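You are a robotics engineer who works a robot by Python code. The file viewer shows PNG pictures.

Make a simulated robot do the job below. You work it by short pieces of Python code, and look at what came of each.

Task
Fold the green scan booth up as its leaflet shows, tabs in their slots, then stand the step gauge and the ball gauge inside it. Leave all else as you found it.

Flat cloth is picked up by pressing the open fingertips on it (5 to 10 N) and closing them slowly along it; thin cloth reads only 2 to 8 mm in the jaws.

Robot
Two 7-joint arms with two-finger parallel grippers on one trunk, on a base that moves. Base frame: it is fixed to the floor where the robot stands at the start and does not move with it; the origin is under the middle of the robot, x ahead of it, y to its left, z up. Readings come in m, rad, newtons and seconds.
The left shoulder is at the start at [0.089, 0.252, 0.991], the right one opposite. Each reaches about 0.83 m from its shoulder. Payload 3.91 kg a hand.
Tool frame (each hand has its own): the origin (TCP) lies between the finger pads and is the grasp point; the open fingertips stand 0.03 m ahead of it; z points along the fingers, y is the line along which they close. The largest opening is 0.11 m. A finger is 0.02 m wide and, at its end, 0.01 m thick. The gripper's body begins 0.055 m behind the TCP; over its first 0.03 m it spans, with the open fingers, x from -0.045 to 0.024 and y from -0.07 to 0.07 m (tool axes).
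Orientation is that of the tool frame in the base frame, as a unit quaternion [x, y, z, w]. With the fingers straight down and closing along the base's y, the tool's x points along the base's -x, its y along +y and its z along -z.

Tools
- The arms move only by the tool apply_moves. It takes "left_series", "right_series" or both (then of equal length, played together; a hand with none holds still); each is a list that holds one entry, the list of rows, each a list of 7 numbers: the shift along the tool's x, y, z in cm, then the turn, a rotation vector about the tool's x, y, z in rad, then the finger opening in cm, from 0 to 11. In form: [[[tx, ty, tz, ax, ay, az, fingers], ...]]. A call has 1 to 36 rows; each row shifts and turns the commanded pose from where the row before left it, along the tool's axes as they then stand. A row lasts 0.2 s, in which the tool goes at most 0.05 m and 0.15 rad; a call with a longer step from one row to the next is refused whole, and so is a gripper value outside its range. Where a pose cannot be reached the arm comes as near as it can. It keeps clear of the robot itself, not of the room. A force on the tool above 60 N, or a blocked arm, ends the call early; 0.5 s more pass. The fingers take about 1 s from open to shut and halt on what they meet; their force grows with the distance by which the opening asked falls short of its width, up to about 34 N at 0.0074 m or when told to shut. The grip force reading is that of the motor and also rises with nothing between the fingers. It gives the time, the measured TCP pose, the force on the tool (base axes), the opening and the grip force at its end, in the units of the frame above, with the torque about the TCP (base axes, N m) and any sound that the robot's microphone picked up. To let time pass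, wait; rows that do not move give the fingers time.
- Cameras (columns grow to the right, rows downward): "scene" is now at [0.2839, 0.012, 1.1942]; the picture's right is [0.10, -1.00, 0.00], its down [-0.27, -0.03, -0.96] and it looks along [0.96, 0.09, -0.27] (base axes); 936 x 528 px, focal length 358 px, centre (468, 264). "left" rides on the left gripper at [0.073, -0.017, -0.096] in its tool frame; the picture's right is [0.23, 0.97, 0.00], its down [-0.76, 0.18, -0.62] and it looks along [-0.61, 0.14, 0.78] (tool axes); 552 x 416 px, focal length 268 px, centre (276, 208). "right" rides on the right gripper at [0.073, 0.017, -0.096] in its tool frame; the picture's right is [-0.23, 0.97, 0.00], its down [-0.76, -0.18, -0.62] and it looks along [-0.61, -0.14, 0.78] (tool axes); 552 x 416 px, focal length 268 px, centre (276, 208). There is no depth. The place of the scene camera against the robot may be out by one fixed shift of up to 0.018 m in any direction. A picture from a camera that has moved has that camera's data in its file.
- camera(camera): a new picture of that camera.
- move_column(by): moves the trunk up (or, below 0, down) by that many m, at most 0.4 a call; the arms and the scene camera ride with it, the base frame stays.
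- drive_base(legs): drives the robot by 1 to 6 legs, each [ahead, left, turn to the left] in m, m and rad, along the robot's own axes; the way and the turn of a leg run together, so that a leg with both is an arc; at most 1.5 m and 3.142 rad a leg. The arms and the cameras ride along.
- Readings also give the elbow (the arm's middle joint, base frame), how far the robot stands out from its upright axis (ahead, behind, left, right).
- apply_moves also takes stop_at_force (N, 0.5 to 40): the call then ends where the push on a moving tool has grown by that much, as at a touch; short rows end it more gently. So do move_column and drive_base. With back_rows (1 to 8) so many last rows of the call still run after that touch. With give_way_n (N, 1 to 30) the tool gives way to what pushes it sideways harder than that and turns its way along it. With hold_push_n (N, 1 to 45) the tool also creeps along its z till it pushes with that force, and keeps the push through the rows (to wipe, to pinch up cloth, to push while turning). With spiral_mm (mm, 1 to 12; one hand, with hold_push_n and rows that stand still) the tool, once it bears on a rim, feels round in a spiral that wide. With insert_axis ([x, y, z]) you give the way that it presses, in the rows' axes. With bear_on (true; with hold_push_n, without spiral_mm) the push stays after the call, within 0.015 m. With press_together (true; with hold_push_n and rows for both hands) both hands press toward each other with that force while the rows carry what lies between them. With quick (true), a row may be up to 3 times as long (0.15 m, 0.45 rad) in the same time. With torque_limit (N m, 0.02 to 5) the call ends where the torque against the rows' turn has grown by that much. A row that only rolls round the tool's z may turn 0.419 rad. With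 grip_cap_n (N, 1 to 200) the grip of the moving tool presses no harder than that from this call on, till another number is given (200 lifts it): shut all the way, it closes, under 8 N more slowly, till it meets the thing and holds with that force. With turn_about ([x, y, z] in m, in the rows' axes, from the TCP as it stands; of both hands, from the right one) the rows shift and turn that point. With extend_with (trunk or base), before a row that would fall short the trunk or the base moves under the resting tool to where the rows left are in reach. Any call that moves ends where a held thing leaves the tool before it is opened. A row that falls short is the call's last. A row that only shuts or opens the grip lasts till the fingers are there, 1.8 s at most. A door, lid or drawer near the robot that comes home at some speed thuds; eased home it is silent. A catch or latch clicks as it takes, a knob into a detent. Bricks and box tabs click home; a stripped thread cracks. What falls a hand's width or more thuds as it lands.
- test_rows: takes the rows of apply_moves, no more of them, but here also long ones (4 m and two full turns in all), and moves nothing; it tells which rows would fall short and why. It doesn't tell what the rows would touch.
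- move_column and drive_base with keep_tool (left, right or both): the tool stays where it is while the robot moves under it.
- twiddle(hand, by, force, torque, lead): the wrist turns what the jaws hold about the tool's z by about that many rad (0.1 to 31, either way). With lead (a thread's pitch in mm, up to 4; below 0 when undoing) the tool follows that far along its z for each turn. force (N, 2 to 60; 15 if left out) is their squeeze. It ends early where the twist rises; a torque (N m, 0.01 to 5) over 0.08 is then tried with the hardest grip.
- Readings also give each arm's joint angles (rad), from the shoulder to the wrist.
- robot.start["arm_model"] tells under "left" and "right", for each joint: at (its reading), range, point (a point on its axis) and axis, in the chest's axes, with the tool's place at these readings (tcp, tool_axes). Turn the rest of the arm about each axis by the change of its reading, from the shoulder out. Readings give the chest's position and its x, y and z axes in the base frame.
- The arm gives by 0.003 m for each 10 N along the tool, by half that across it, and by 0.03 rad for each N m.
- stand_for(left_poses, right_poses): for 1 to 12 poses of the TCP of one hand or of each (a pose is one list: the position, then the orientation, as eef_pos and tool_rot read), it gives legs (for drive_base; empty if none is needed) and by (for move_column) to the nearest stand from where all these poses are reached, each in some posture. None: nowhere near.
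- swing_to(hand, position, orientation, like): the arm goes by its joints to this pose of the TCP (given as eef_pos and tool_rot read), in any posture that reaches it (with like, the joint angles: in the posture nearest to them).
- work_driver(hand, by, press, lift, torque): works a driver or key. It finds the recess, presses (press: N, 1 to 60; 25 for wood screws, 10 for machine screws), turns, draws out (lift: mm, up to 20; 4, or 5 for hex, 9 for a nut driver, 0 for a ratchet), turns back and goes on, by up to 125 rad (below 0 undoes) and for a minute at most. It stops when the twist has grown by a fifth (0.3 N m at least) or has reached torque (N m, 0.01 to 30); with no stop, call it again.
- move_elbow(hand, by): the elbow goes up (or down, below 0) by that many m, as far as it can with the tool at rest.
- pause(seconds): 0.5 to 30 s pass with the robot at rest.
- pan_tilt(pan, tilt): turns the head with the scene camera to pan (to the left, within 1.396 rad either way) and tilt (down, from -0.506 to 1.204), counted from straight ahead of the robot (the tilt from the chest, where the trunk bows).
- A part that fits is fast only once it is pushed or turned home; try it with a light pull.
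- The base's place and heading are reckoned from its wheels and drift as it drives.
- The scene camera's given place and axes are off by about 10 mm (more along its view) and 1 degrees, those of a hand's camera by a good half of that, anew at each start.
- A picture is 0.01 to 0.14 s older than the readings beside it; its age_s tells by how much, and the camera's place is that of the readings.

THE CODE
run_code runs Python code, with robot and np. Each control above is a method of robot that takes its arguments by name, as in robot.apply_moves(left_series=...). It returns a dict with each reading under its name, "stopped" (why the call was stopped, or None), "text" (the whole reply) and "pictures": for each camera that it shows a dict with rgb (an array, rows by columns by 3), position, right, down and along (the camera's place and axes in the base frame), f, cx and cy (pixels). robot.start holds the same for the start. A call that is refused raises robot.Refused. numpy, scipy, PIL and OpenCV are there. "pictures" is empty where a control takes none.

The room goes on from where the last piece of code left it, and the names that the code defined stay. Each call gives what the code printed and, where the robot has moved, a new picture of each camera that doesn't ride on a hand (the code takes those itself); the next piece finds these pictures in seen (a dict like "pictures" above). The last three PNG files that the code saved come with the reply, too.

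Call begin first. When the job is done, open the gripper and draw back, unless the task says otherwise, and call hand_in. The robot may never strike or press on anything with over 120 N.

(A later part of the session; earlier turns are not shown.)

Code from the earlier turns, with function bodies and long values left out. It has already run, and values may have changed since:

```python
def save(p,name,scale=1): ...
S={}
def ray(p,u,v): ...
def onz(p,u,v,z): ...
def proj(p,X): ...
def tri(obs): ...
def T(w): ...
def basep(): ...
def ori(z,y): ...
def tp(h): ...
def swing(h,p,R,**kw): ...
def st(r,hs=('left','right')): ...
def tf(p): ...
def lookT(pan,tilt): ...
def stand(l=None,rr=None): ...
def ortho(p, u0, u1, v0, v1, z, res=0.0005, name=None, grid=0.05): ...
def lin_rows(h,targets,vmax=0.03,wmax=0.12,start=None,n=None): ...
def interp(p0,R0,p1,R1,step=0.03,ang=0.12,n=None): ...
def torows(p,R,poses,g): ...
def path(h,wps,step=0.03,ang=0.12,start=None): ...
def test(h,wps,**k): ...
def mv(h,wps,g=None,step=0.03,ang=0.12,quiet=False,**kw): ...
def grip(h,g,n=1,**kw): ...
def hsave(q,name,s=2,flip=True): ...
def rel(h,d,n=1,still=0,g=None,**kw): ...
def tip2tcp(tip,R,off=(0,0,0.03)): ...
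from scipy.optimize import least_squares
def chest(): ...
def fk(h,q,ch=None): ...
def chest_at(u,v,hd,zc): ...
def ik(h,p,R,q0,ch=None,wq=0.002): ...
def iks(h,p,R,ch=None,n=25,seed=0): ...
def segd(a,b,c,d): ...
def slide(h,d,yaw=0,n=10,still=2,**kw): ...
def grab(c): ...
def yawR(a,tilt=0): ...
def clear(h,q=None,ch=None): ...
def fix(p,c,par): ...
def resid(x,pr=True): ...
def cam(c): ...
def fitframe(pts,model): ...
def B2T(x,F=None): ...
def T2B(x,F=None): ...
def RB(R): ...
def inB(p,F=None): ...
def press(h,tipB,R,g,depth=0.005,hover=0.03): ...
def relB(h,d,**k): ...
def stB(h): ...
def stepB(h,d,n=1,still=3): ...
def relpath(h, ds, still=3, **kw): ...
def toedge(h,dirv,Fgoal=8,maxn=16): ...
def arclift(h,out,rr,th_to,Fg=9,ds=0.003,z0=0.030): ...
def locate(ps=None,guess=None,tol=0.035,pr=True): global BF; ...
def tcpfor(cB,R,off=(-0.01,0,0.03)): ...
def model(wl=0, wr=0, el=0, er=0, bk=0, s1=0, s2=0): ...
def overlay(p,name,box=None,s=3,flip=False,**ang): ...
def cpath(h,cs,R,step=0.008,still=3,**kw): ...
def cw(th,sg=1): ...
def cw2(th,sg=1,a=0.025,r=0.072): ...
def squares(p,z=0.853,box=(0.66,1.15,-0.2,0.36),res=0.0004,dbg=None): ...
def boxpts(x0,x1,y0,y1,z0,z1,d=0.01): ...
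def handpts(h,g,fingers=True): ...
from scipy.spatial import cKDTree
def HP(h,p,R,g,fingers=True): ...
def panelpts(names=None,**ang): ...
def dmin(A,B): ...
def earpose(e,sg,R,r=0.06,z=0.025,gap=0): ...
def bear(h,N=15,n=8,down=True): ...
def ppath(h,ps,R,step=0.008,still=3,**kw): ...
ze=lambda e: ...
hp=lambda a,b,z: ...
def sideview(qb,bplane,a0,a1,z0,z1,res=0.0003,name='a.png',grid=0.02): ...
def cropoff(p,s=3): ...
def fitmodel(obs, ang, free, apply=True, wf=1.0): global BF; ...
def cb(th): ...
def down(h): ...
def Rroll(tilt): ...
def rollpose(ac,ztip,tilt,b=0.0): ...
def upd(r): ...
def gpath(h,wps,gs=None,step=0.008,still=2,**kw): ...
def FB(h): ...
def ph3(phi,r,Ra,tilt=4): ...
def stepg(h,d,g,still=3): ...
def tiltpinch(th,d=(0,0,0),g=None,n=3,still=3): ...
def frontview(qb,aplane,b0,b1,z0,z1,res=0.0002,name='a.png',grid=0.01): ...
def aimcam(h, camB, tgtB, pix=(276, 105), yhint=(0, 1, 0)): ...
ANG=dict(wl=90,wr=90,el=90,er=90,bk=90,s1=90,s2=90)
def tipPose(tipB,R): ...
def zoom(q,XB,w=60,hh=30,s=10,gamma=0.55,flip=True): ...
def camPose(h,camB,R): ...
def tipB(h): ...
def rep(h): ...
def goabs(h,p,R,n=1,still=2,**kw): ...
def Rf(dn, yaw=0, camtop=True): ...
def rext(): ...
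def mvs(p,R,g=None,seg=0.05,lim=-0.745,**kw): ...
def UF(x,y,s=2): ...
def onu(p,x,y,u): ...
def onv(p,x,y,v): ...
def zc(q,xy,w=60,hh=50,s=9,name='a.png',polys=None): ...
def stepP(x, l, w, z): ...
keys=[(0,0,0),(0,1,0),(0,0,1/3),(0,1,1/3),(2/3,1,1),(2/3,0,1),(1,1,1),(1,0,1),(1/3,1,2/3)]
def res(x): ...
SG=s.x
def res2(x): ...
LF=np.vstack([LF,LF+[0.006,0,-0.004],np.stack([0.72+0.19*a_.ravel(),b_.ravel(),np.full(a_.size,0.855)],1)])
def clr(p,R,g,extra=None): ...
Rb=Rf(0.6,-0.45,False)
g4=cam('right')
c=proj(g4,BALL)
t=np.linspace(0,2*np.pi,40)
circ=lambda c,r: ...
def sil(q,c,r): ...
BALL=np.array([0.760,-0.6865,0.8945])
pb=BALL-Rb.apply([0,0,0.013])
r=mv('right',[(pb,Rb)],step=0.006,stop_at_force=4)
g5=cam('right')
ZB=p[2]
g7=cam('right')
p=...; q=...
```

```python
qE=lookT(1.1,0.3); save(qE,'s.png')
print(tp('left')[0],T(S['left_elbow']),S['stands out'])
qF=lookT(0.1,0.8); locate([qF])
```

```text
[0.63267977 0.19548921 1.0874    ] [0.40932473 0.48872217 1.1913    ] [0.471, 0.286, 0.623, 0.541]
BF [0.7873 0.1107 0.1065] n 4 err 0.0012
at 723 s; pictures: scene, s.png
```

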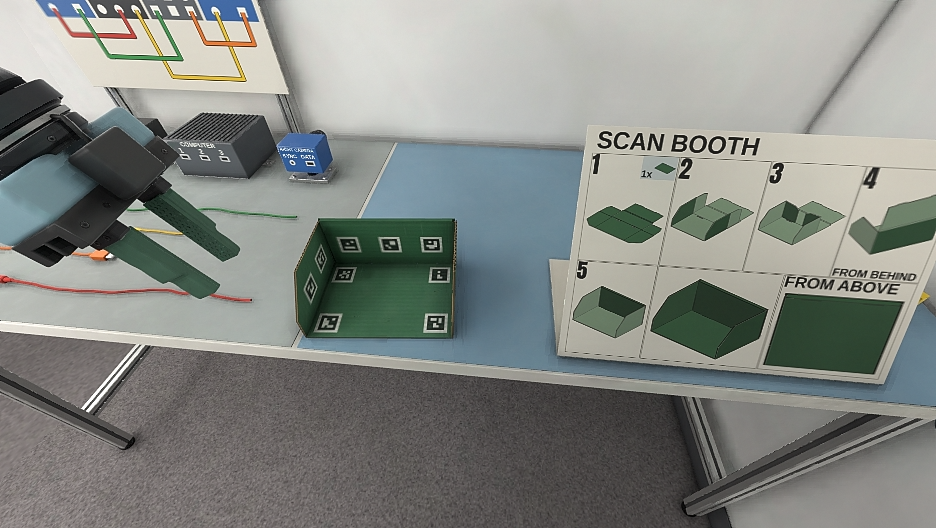

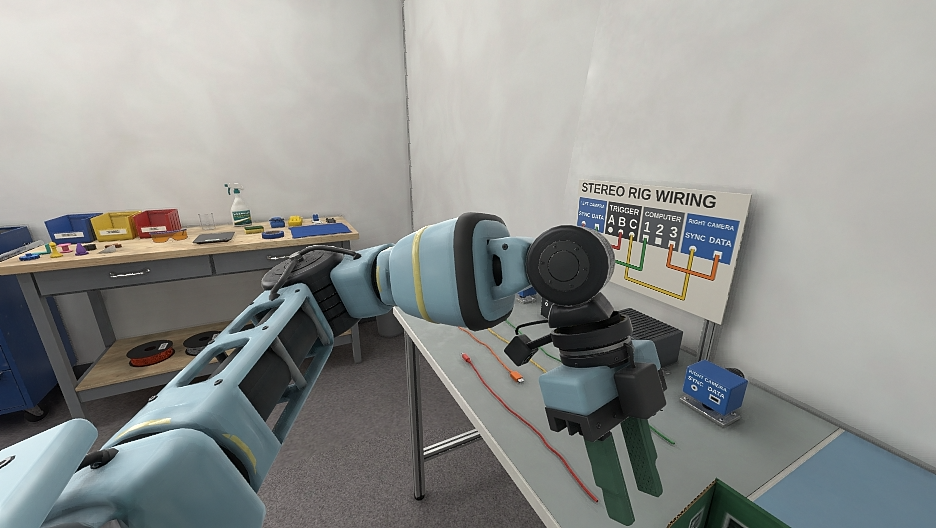

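```python
r=upd(robot.drive_base(legs=[[-0.03,0.36,0]])); print(r['stopped'],basep()); st(r,'right')
qF=lookT(-0.3,0.85); locate([qF])
print(B2T(np.array([[-0.0755,-0.1105,0],[0.087,-0.1105,0]])))
q=np.array(S['right_joint angles'])
for p,yaw in(((0.63,-0.15,0.945),-0.3),((0.68,-0.10,0.94),-0.1),((0.735,-0.08,0.93),-0.05),((0.735,-0.08,0.903),-0.05)):
    q,e=ik('right',np.array(p),Rf(0.6,yaw,False),q); print(np.round(q,2),round(e,4),clear('right',q),clr(np.array(p),Rf(0.6,yaw,False),5.5,panelpts(names=['wallR','back'],**ANG)))
ortho(qF,0.65,0.95,-0.25,0.25,0.85,res=0.0005,name='a.png')
```

```text
None [0.1853186  0.30198852 0.019     ]
right p [ 0.5959 -0.1976  0.9466] z [ 0.75 -0.36 -0.56] y [ 0.43  0.9  -0.01] F [-0.3 -0.5 -0.5] w 0.029 16.2 el [ 0.23 -0.08  0.84]
BF [0.7847 0.1078 0.1158] n 3 err 0.0004
[[ 0.72244389 -0.01064565  0.85      ]
 [ 0.88385596  0.0081265   0.85      ]]
[ 0.37  0.36  0.47  2.39  0.32 -1.45  0.18] 0.0 ({'up': 0.451, 'fore': 0.298, 'hand': 0.11, 'cam': 0.209}, 'el', [0.25, -0.08, 0.84], 'wr', [0.48, -0.1, 1.05]) {'wall': 0.543, 'leaf': 0.075, 'table': 1.0, 'x': 0.131}
[ 0.48  0.37  0.31  2.29  0.38 -1.41  0.11] 0.0 ({'up': 0.416, 'fore': 0.263, 'hand': 0.085, 'cam': 0.182}, 'el', [0.29, -0.08, 0.85], 'wr', [0.52, -0.08, 1.05]) {'wall': 0.586, 'leaf': 0.038, 'table': 0.065, 'x': 0.064}
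[ 0.61  0.36  0.2   2.11  0.34 -1.34  0.08] 0.0 ({'up': 0.376, 'fore': 0.218, 'hand': 0.077, 'cam': 0.148}, 'el', [0.33, -0.07, 0.85], 'wr', [0.58, -0.07, 1.04]) {'wall': 0.605, 'leaf': 0.029, 'table': 0.055, 'x': 0.032}
[ 0.56  0.34  0.19  2.08  0.33 -1.26  0.06] 0.0 ({'up': 0.392, 'fore': 0.205, 'hand': 0.076, 'cam': 0.138}, 'el', [0.32, -0.07, 0.84], 'wr', [0.58, -0.07, 1.01]) {'wall': 0.605, 'leaf': 0.026, 'table': 0.028, 'x': 0.029}
at 728 s; pictures: scene, a.png
```

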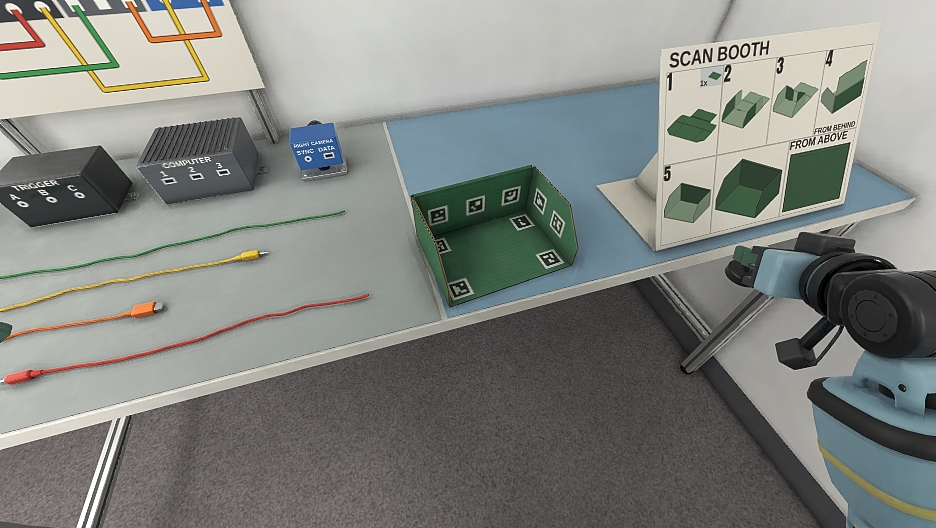

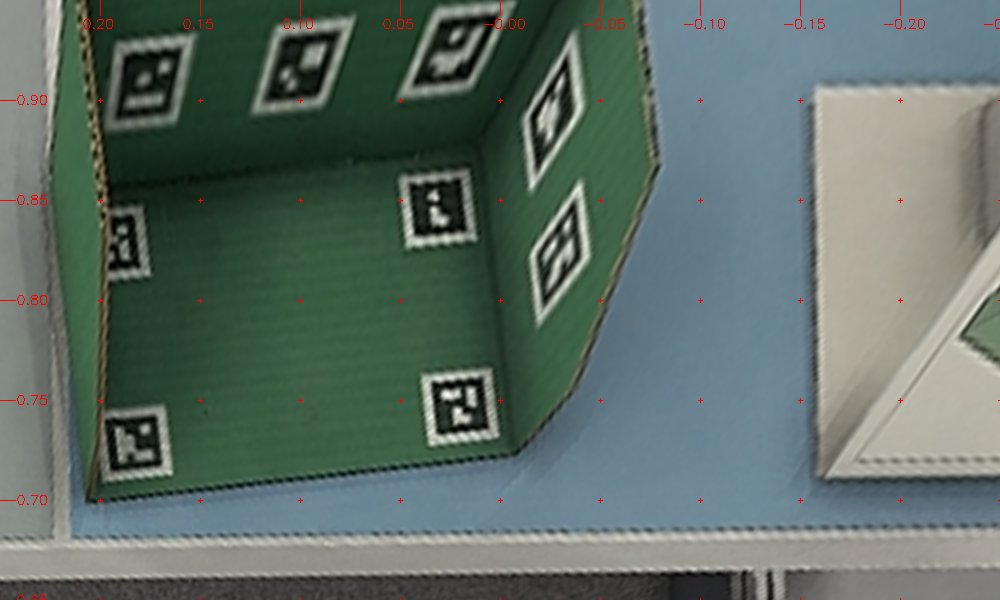

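```python
Rp=Rf(0.6,-0.03,False)
mvs(np.array([0.64,-0.095,0.94]),Rp,step=0.015)
mvs(np.array([0.725,-0.084,0.925]),Rp,step=0.015)
mv('right',[(np.array([0.725,-0.084,0.909]),Rp)],step=0.005,quiet=True)
r=mv('right',[(np.array([0.725,-0.084,0.898]),Rp)],step=0.001,stop_at_force=2)
g8=cam('right'); hsave(g8,'r.png')
```

```text
right p [ 0.6372 -0.0952  0.9394] z [ 0.83 -0.02 -0.56] y [0.03 1.   0.  ] F [ 0.4 -0.5 -0.6] w 0.029 16.9 el [ 0.25 -0.09  0.85]
ext -0.162 q [0.328, 0.4, 0.412, 2.405, 0.52, -1.386, 0.075]
right p [ 0.7231 -0.0843  0.9269] z [ 0.83 -0.02 -0.56] y [ 0.03  1.   -0.  ] F [-0.3 -0.1 -1.2] w 0.029 16.2 el [ 0.32 -0.08  0.85]
ext -0.148 q [0.564, 0.389, 0.22, 2.143, 0.391, -1.328, 0.072]
STOPPED: stopped in row 4 (right hand): the held thing left the tool; the commanded pose is now the measured one
right p [ 0.7245 -0.0852  0.9169] z [ 0.83 -0.02 -0.56] y [0.03 1.   0.  ] F [1.  0.2 0.4] w 0.0037 0.3 el [ 0.31 -0.08  0.84]
STOPPED: stopped in row 2 (right hand): the force on the tool changed by as much as was asked; the commanded pose now lies on the row's line, as far along as the tool got
right p [ 0.7244 -0.0851  0.917 ] z [ 0.83 -0.02 -0.56] y [0.03 1.   0.  ] F [ 0.1  0.2 -0.5] w 0.0 23.4 el [ 0.31 -0.08  0.85]
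at 735 s; pictures: scene, r.png
```

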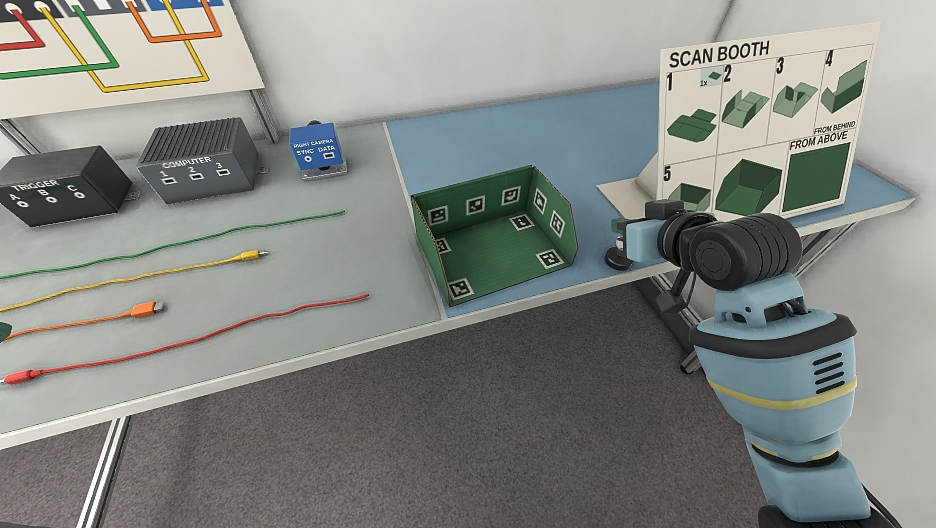

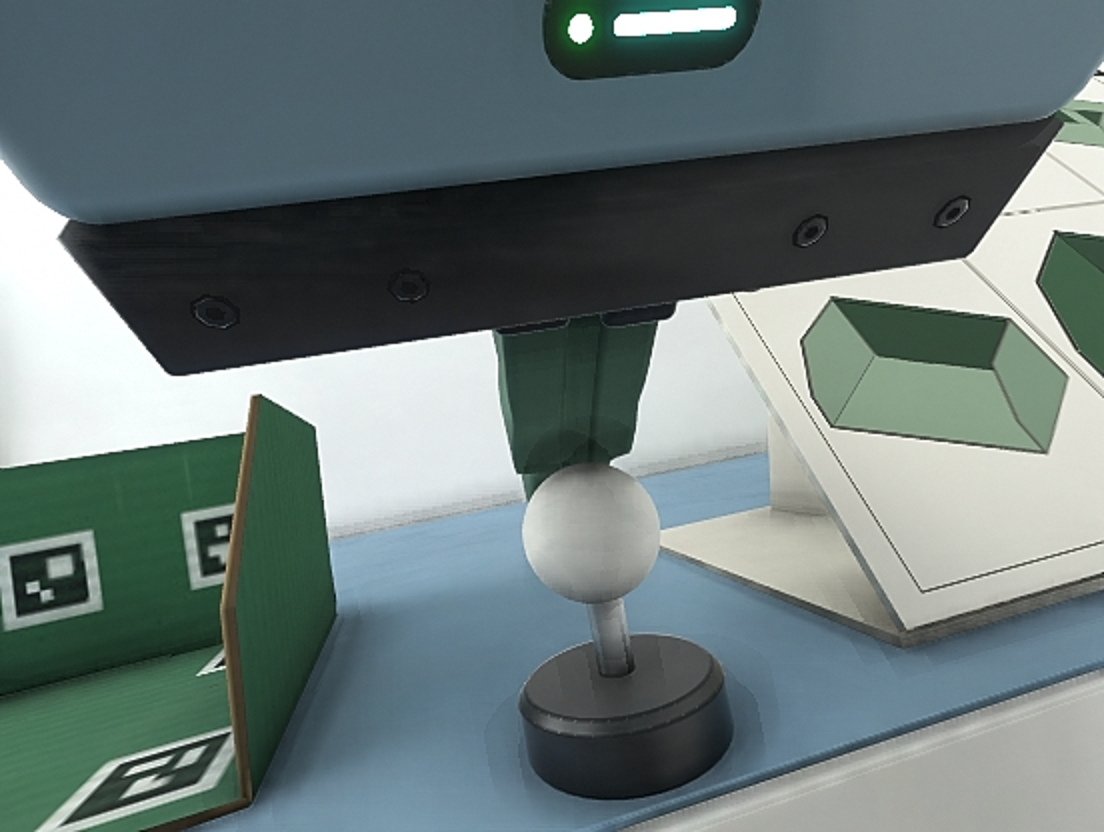

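```python
p,R=tp('right')
r=upd(robot.apply_moves(right_series=[[[float(v) for v in R.inv().apply([0.1,0,0.6])]+[0,0,0,0]]*6])); st(r,'right')
grip('right',6.5,grip_cap_n=200)
g9=cam('right'); hsave(g9,'r.png')
def ballfit(q,xy,rpx,r=0.015):
    # xy centre and rpx half width (across) in the flipped 2x picture
    o,d=ray(q,*UF(*xy)); o,d1=ray(q,*UF(xy[0]-rpx,xy[1])); o,d2=ray(q,*UF(xy[0]+rpx,xy[1]))
    al=np.arccos(d1@d2/np.linalg.norm(d1)/np.linalg.norm(d2))/2
    return o+d/np.linalg.norm(d)*r/np.sin(al)
pc,Rc=tp('right'); cpT=Rc.inv().apply(g9['position']-pc); print('cam in tool',cpT)
def intool(q,X):
    M=np.stack([q['right'],q['down'],q['along']],1); M9=np.stack([g9['right'],g9['down'],g9['along']],1)
    return Rc.inv().apply(M9@(M.T@(X-q['position'])))+cpT
for r_ in(0.015,0.016):
    X=ballfit(g5,(560,463),55.5,r_); print(r_,'at grasp',np.round(X,4),np.round(intool(g5,X),4))
    X=ballfit(g8,(591.5,533),69,r_); print(r_,'now',np.round(X,4),np.round(intool(g8,X),4))
print(tri([(g4,*UF(555,579)),(g5,*UF(560,463))]))
```

```text
right p [ 0.7306 -0.0831  0.954 ] z [ 0.83 -0.02 -0.56] y [0.03 1.   0.  ] F [-0.7 -0.9  0.2] w 0.0 23.8 el [ 0.34 -0.09  0.86]
right p [ 0.7308 -0.0831  0.9543] z [ 0.83 -0.02 -0.56] y [0.03 1.   0.  ] F [-0.7 -0.7  0. ] w 0.0648 0.0 el [ 0.34 -0.09  0.86]
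cam in tool [ 0.07590811  0.01889343 -0.10335397]
0.015 at grasp [ 0.7653 -0.6897  0.8925] [-0.0018 -0.0019  0.0186]
0.015 now [ 0.715  -0.0838  0.892 ] [ 0.0264 -0.0019  0.0048]
0.016 at grasp [ 0.7733 -0.6952  0.8922] [-0.007  -0.0032  0.0268]
0.016 now [ 0.7228 -0.0854  0.8907] [ 0.0231 -0.0033  0.012 ]
(array([ 0.76591968, -0.69008571,  0.89247109]), [array([-0.1, -0. ]), array([0.1, 0. ])])
at 737 s; pictures: scene, r.png
```

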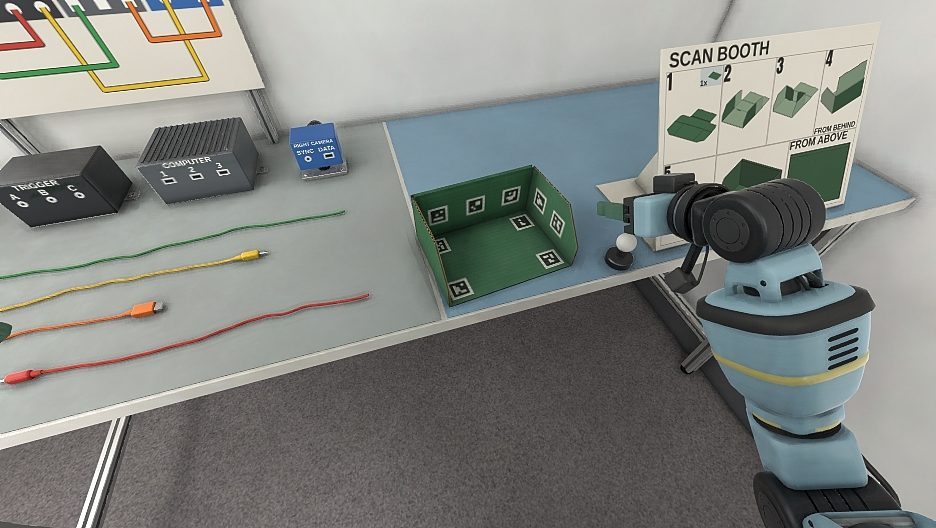

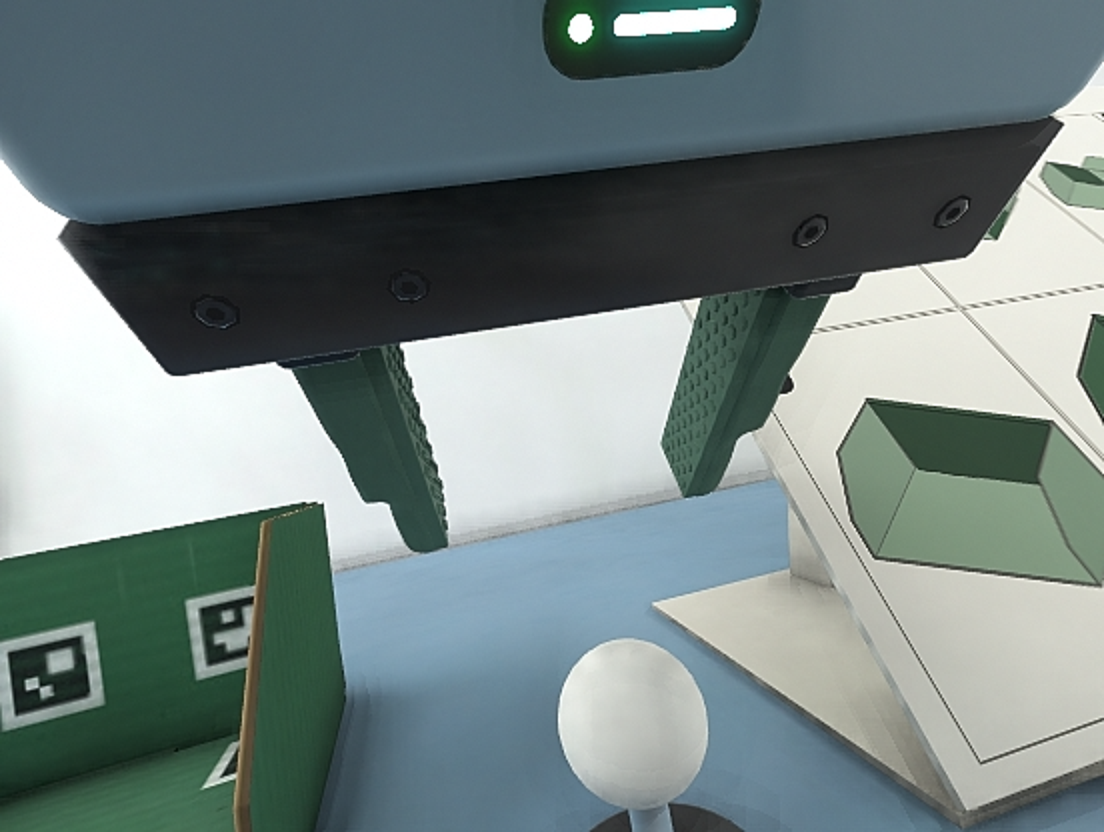

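```python
BALL2=np.array([0.715,-0.084,0.892])
mvs(np.array([0.65,-0.07,0.975]),Rf(0.7,0,False),lim=-1)
mvs(np.array([0.65,0.09,0.97]),Rf(0.78,0.1,False),g=9,lim=-1)
qG=cam('scene'); locate([qG]); PP=panelpts(names=['wallL','wallR','back','strip','flap'],**ANG)
Rq=RB(Rf(0.78,0,False))
wps=[tipPose([-0.06,0,0.04],Rq),tipPose([0.055,0,0.022],Rq)]
print([dmin(PP,HP('right',*w,9)) for w in wps]); test('right',wps)
q=np.array(S['right_joint angles'])
for w in wps+[(wps[1][0]+[0.06,0,0],Rf(0.78,0,False))]:
    q,e=ik('right',*w,q); print(np.round(q,2),round(e,4),clear('right',q))
```

```text
right p [ 0.6496 -0.0682  0.9741] z [ 0.76 -0.01 -0.64] y [ 0.01  1.   -0.  ] F [ 0.7 -0.1 -0.6] w 0.0648 0.0 el [ 0.31 -0.11  0.86]
ext -0.175 q [0.543, 0.459, 0.291, 2.421, 0.511, -1.672, 0.175]
right p [0.6513 0.0906 0.9695] z [ 0.71  0.07 -0.7 ] y [-0.1  1.  -0. ] F [-0.5  0.3  0.4] w 0.0898 0.1 el [ 0.38 -0.04  0.85]
ext -0.102 q [0.752, 0.284, -0.243, 2.461, 0.188, -1.894, 0.356]
BF [0.7848 0.1076 0.1163] n 2 err 0.0
[0.0489, 0.0151]
every row is in reach
[ 0.71  0.28 -0.27  2.22  0.16 -1.61  0.32] 0.0 ({'up': 0.358, 'fore': 0.308, 'hand': 0.255, 'cam': 0.292}, 'el', [0.36, -0.03, 0.85], 'wr', [0.57, 0.08, 1.04])
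[ 0.95  0.2  -0.31  1.76  0.16 -1.41  0.26] 0.0 ({'up': 0.306, 'fore': 0.264, 'hand': 0.259, 'cam': 0.272}, 'el', [0.43, -0.01, 0.88], 'wr', [0.68, 0.1, 1.03])
[ 1.1   0.13 -0.32  1.48  0.07 -1.32  0.33] 0.0 ({'up': 0.29, 'fore': 0.26, 'hand': 0.267, 'cam': 0.284}, 'el', [0.47, 0.02, 0.91], 'wr', [0.74, 0.11, 1.03])
at 743 s; pictures: scene
```

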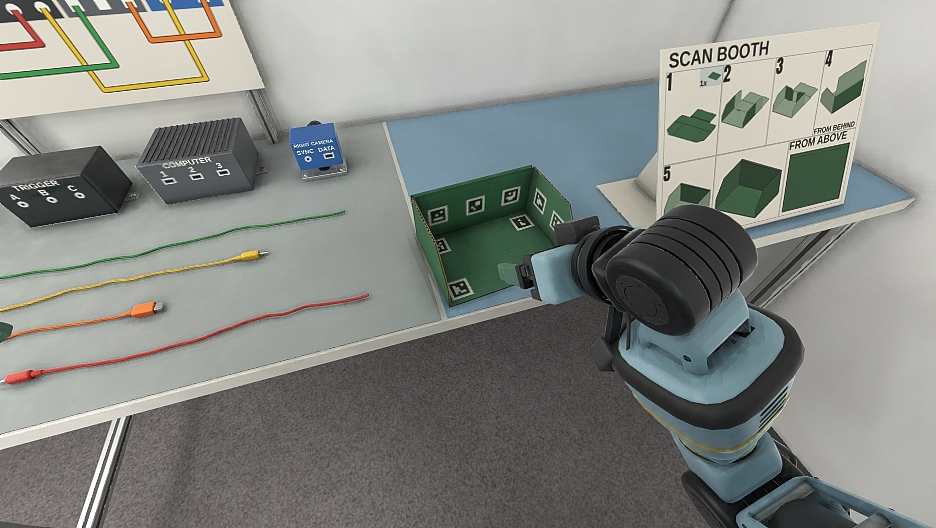

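```python
mv('right',wps,step=0.015,quiet=True)
mv('right',[tipPose([0.071,0,0.022],Rq)],step=0.004,stop_at_force=3)
tip=tp('right')[0]+tp('right')[1].apply([0,0,0.03]); R1=Rf(0.78,0.0,False)
mv('right',[(tip+[0.045,-0.012,0]-R1.apply([0,0,0.03]),R1)],step=0.004,stop_at_force=4)
p,R=tp('right')
mv('right',[p+[-0.05,0,0.01],np.array([0.66,0.09,0.95])],step=0.015)
qG=cam('scene'); g10=cam('right'); locate([qG],guess=(0.83,0.10,0.0))
hsave(g10,'r.png')
```

```text
right p [0.8344 0.1159 0.8934] z [ 0.71  0.08 -0.7 ] y [-0.11  0.99  0.01] F [-0.   0.4  1.2] w 0.0898 0.0 el [ 0.44 -0.    0.88]
right p [0.8799 0.1054 0.8932] z [ 0.71  0.   -0.7 ] y [-0.  1.  0.] F [-0.9 -0.1  0. ] w 0.0898 0.0 el [0.48 0.02 0.9 ]
right p [0.6591 0.0918 0.9506] z [ 0.71  0.   -0.7 ] y [-0.  1.  0.] F [-0.6 -0.3  0.3] w 0.0898 0.2 el [ 0.37 -0.02  0.85]
BF [ 0.8322  0.1119 -0.0045] n 3 err 0.0003
at 755 s; pictures: scene, r.png
```

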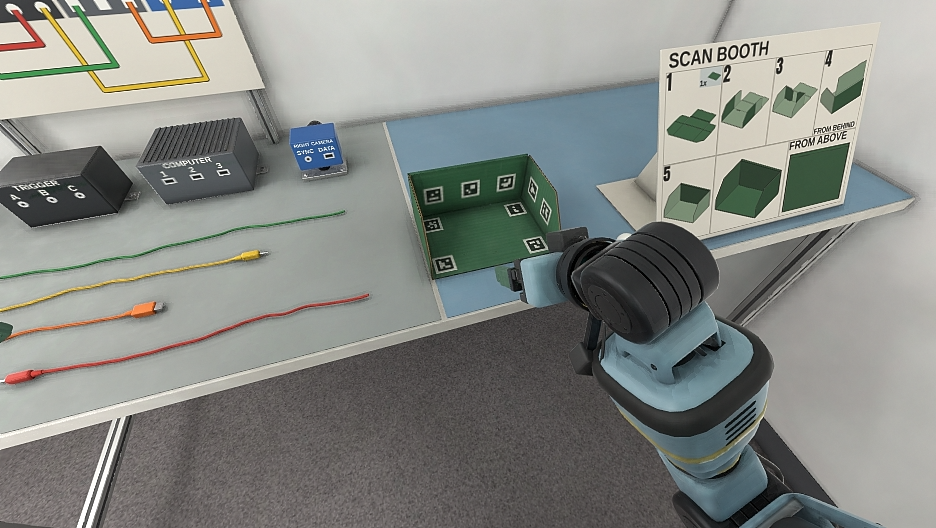

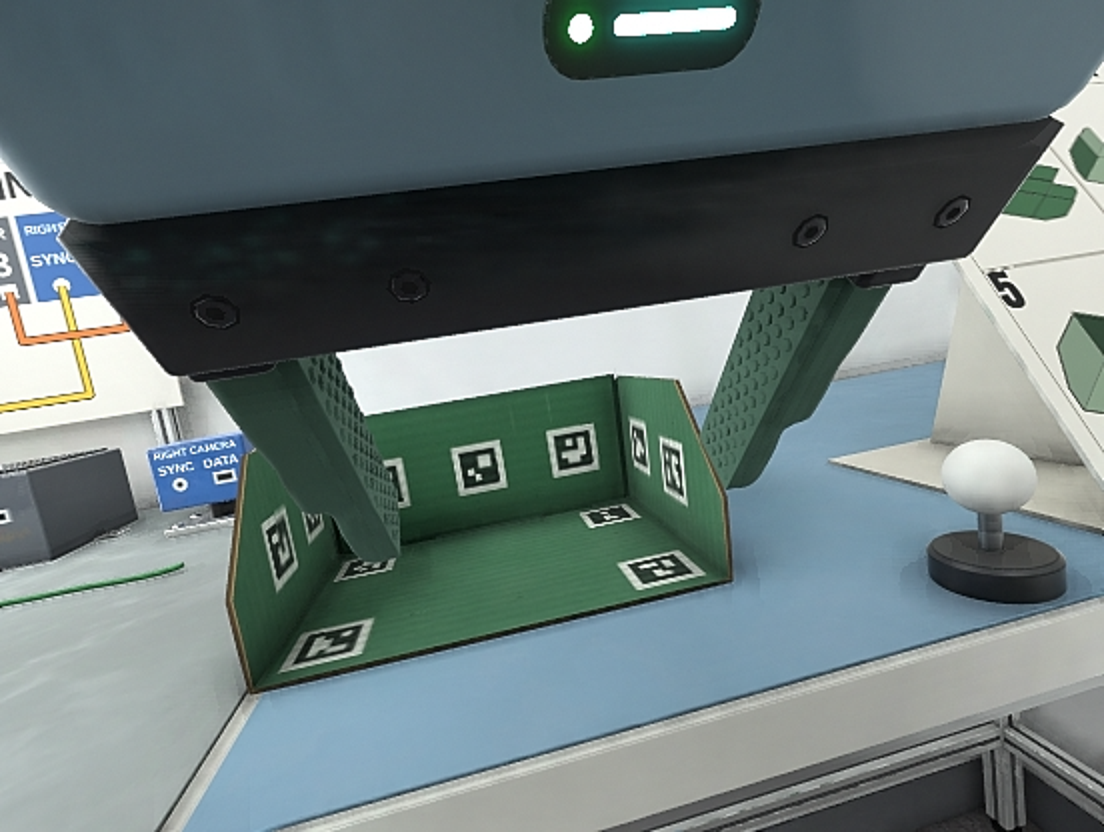

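```python
r=upd(robot.drive_base(legs=[[-0.07,0,0],[0,-0.37,0]])); print(r['stopped'],basep(),rext()); st(r,'right')
mvs(np.array([0.62,-0.62,0.96]),Rf(0.75,-0.15,False),g=6,lim=-0.735)
r=upd(robot.drive_base(legs=[[0.10,0,0]],keep_tool='right')); print(r['stopped'],basep(),rext()); st(r,'right')
qH=lookT(-0.75,0.6)
h1=cam('right'); hsave(h1,'r.png')
def steppolys(x):
    prof=[(0,0),(0,1/3),(1/3,1/3),(1/3,2/3),(2/3,2/3),(2/3,1),(1,1),(1,0),(0,0)]
    return [np.array([stepP(x,l,w,z) for l,z in prof]) for w in(0,1)]+[np.array([stepP(x,l,0,z),stepP(x,l,1,z)]) for l,z in prof]
c=proj(h1,stepP(SG,.5,.5,.5)); fh1=zc(h1,((552-c[0])*2,(416-c[1])*2),50,40,11,'a.png',steppolys(SG))
```

```text
None [ 0.12267509 -0.07466855  0.022     ] -0.461
right p [ 0.5979 -0.281   0.9504] z [ 0.71  0.   -0.7 ] y [-0.  1.  0.] F [-0.6 -0.3  0.2] w 0.0898 0.0 el [ 0.3  -0.39  0.84]
right p [ 0.6205 -0.6202  0.9601] z [ 0.73 -0.11 -0.68] y [0.15 0.99 0.  ] F [-0.2  0.8 -1. ] w 0.0596 0.2 el [ 0.26 -0.53  0.89]
ext -0.681 q [0.59, 0.6, 0.56, 1.972, 0.656, -1.529, -0.058]
None [ 0.22552557 -0.07553341  0.023     ] -0.682
right p [ 0.6216 -0.6189  0.9594] z [ 0.72 -0.11 -0.68] y [0.15 0.99 0.  ] F [ 0.2 -0.7 -0.2] w 0.0596 0.0 el [ 0.29 -0.51  0.87]
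at 771 s; pictures: scene, r.png, a.png
```

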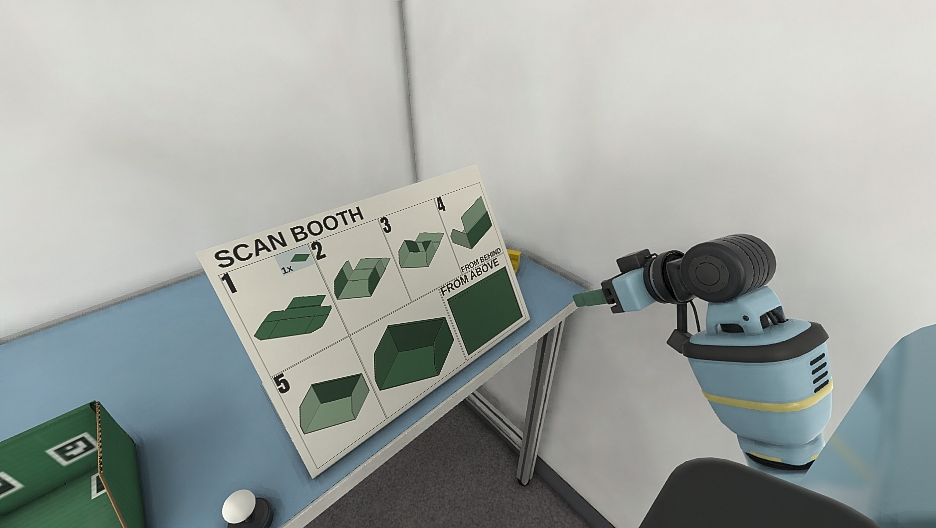

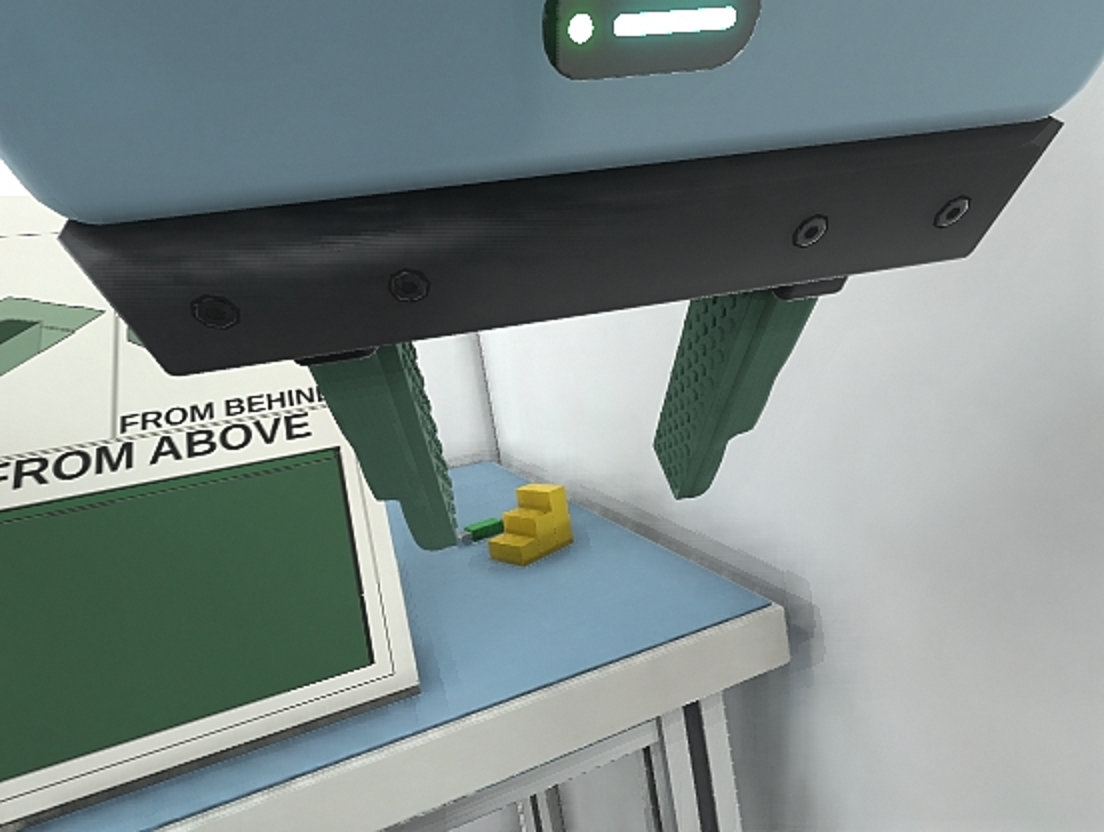

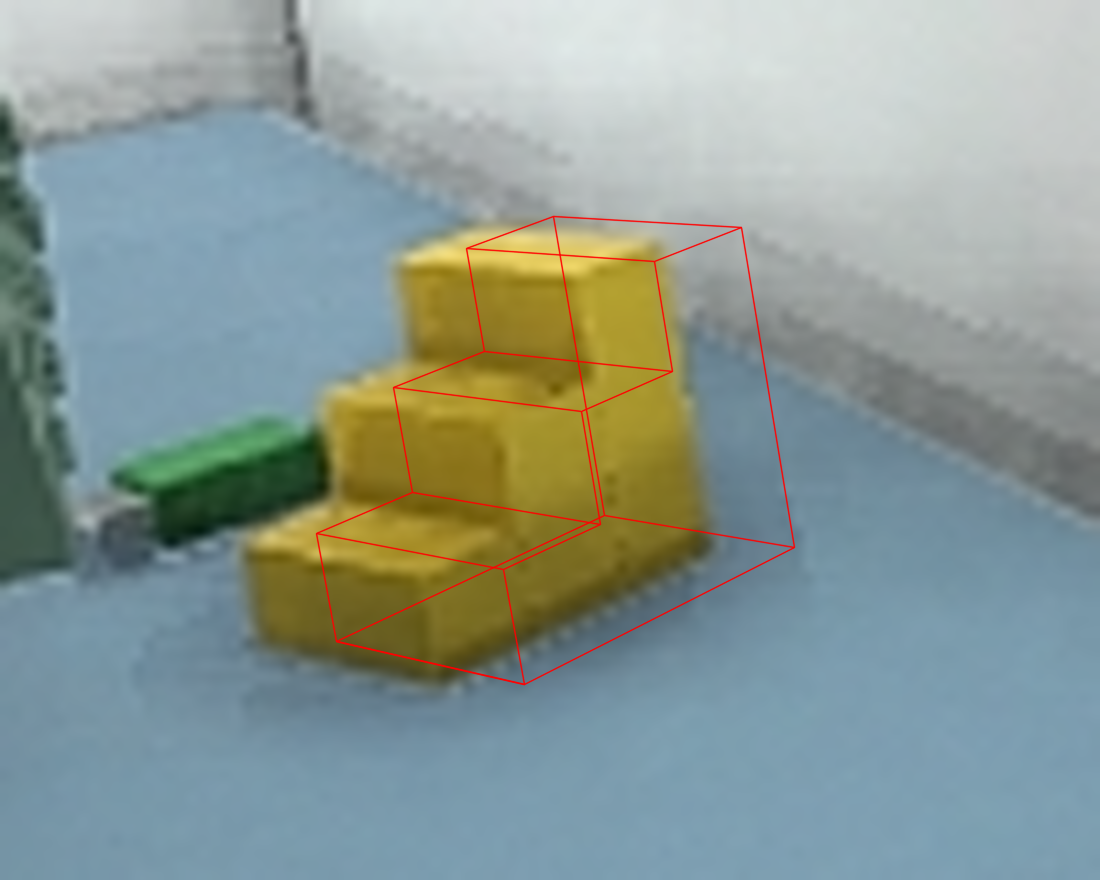

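```python
print('leaf',onz(h1,*UF(420,692),0.85),'was 0.724 -0.578'); print('corner',onz(h1,*UF(779,603),0.85),'was 0.695 -0.742')
oh1=[(436,686),(258,644),(424,576),(244,542),(397,264),(575,276),(478,226),(660,240),(322,400)]
def fitstep(obs,x0,free=6):
    def res(y):
        x=np.r_[y,x0[len(y):]]
        return np.concatenate([proj(q,stepP(x,*k))-np.array(f(*o)) for q,f,oo in obs for k,o in zip(keys,oo) if o is not None])
    s=least_squares(res,x0[:free]); x=np.r_[s.x,x0[free:]]; print('step',np.round(x,4),np.abs(s.fun).max()); return x
SG2=fitstep([(h1,fh1,oh1)],SG,6)
dv=SG2[1]-SG[1]; print('dv',dv)
```

```text
leaf [ 0.72744961 -0.57156532  0.85      ] was 0.724 -0.578
corner [ 0.70177867 -0.73541457  0.85      ] was 0.695 -0.742
step [ 0.8632 -0.6605 -1.101   0.0486  0.0349  0.0413] 0.39964256083499095
dv 0.008484802346953702
at 771 s; pictures: none, as the robot has not moved
```

```python
SG=SG2; VW=-0.747; LF=LF+[0.005,0.0068,0]; LFt=cKDTree(LF)
top=stepP(SG,5/6,.5,1); print(top)
Rs=Rf(0.8,-0.03,False); tipS=np.array([top[0]+0.006,top[1]+0.008,0.8795+0.01*np.cos(0.8)]); ps=tipS-Rs.apply([0,0,0.03])
print(clr(ps,Rs,5.5))
mvs(np.array([0.68,-0.655,0.95]),Rs,g=5.5,lim=-0.736)
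mvs(ps+[-0.07,0.002,0.03],Rs,lim=-0.736,stop_at_force=4)
h2=cam('right'); hsave(h2,'r.png')
c=proj(h2,stepP(SG,.5,.5,.5)); fh2=zc(h2,((552-c[0])*2,(416-c[1])*2),66,55,8,'a.png',steppolys(SG))
```

```text
[ 0.87047822 -0.67493368  0.89132998]
{'wall': 0.011, 'leaf': 0.023, 'table': 0.029}
right p [ 0.68   -0.6549  0.9505] z [ 0.7  -0.03 -0.72] y [ 0.03  1.   -0.  ] F [ 0.2 -0.5  0.3] w 0.0547 0.1 el [ 0.32 -0.55  0.9 ]
ext -0.723 q [0.466, 0.674, 0.719, 1.901, 0.874, -1.545, -0.25]
right p [ 0.7838 -0.6644  0.937 ] z [ 0.69 -0.02 -0.72] y [0.03 1.   0.  ] F [-0.4  0.9  0.9] w 0.0547 0.1 el [ 0.4  -0.55  0.94]
ext -0.736 q [0.789, 0.724, 0.408, 1.539, 0.782, -1.401, -0.286]
at 779 s; pictures: scene, r.png, a.png
```

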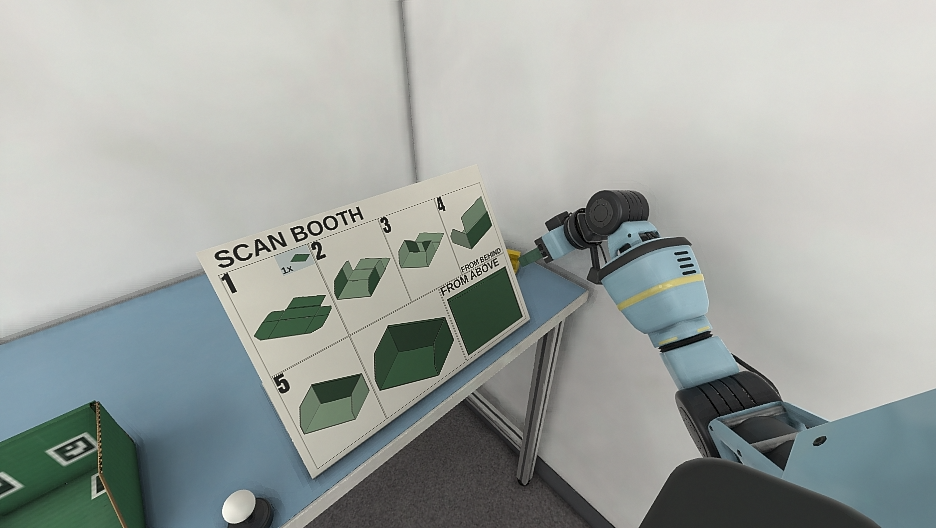

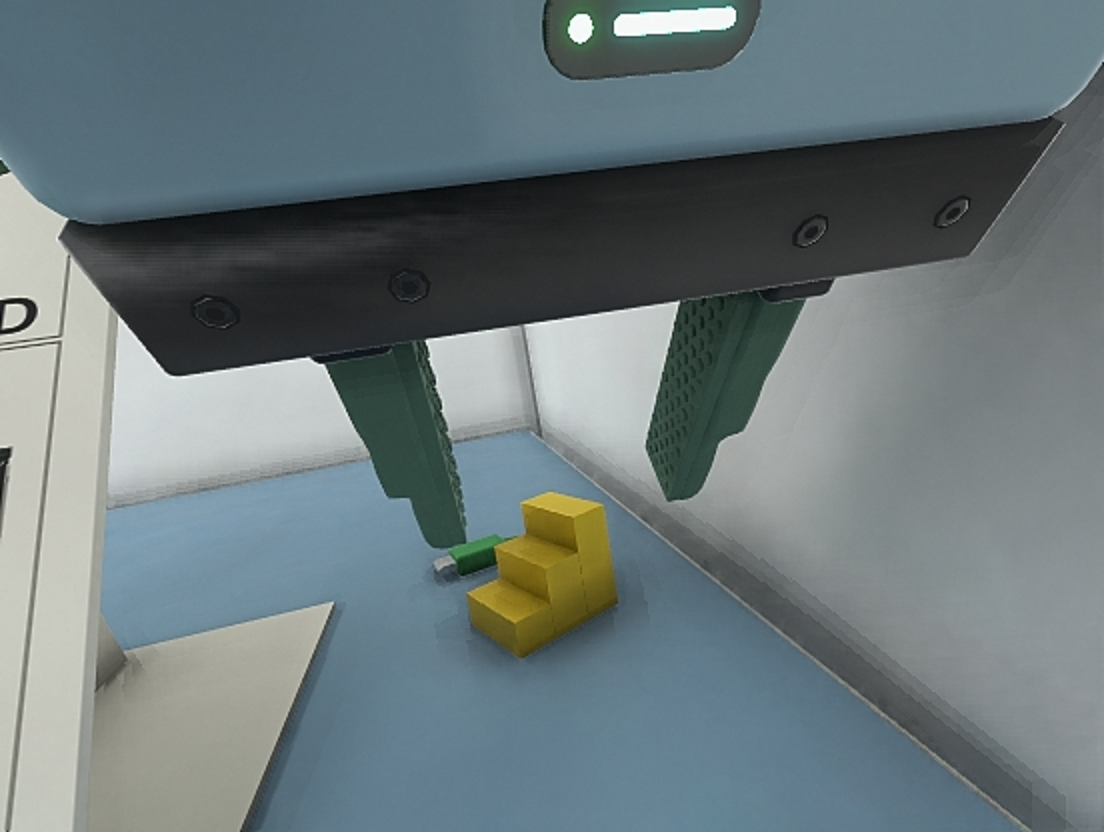

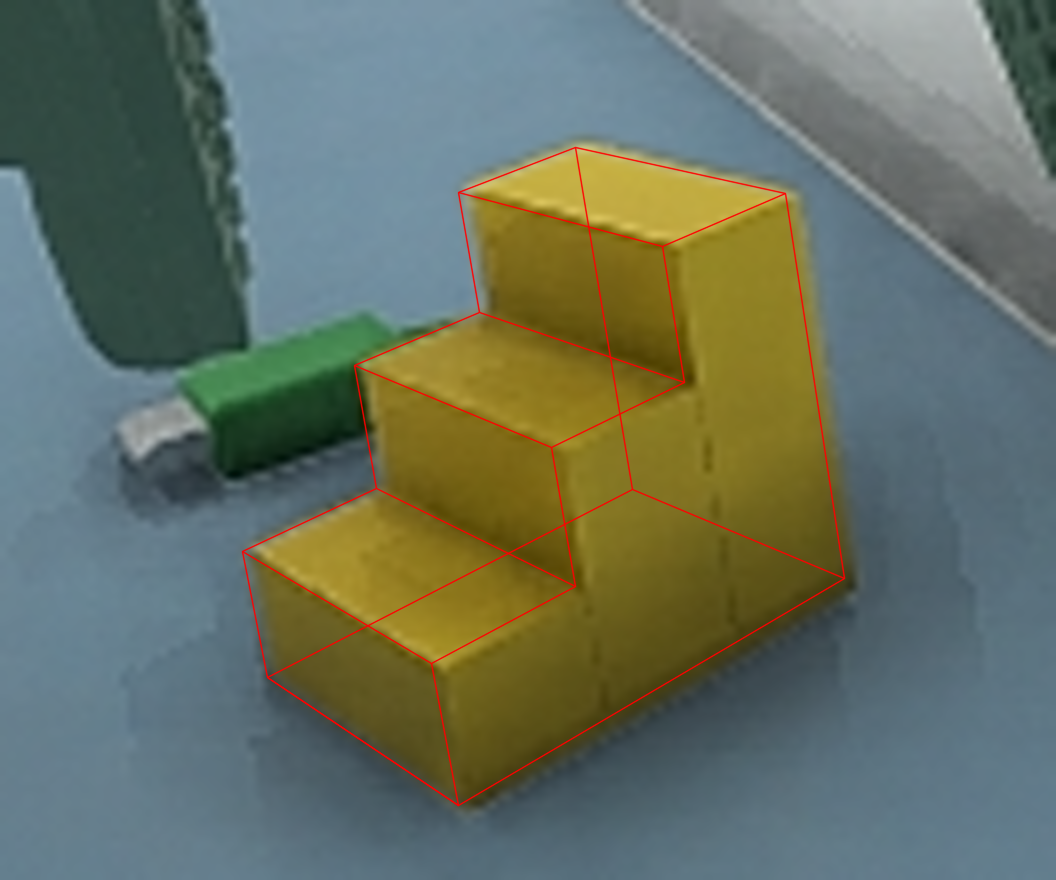

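```python
r=mv('right',[(ps+[-0.025,0,0.018],Rs)],g=6.2,step=0.006,stop_at_force=4,quiet=True)
if not r['stopped']: r=mv('right',[(ps,Rs)],step=0.004,stop_at_force=3)
print(rext()); h3=cam('right'); hsave(h3,'a.png')
if not r['stopped']:
    grip('right',0,n=3,grip_cap_n=7)
    h4=cam('right'); hsave(h4,'r.png')
```

```text
right p [ 0.8567 -0.6639  0.9068] z [ 0.7  -0.02 -0.71] y [0.03 1.   0.  ] F [-0.  -0.6  0.5] w 0.0617 0.0 el [ 0.46 -0.54  0.95]
-0.737
right p [ 0.8563 -0.6641  0.907 ] z [ 0.7  -0.02 -0.71] y [0.03 1.   0.  ] F [-0.6 -0.2 -0.3] w 0.0156 6.3 el [ 0.46 -0.54  0.95]
at 787 s; pictures: scene, a.png, r.png
```

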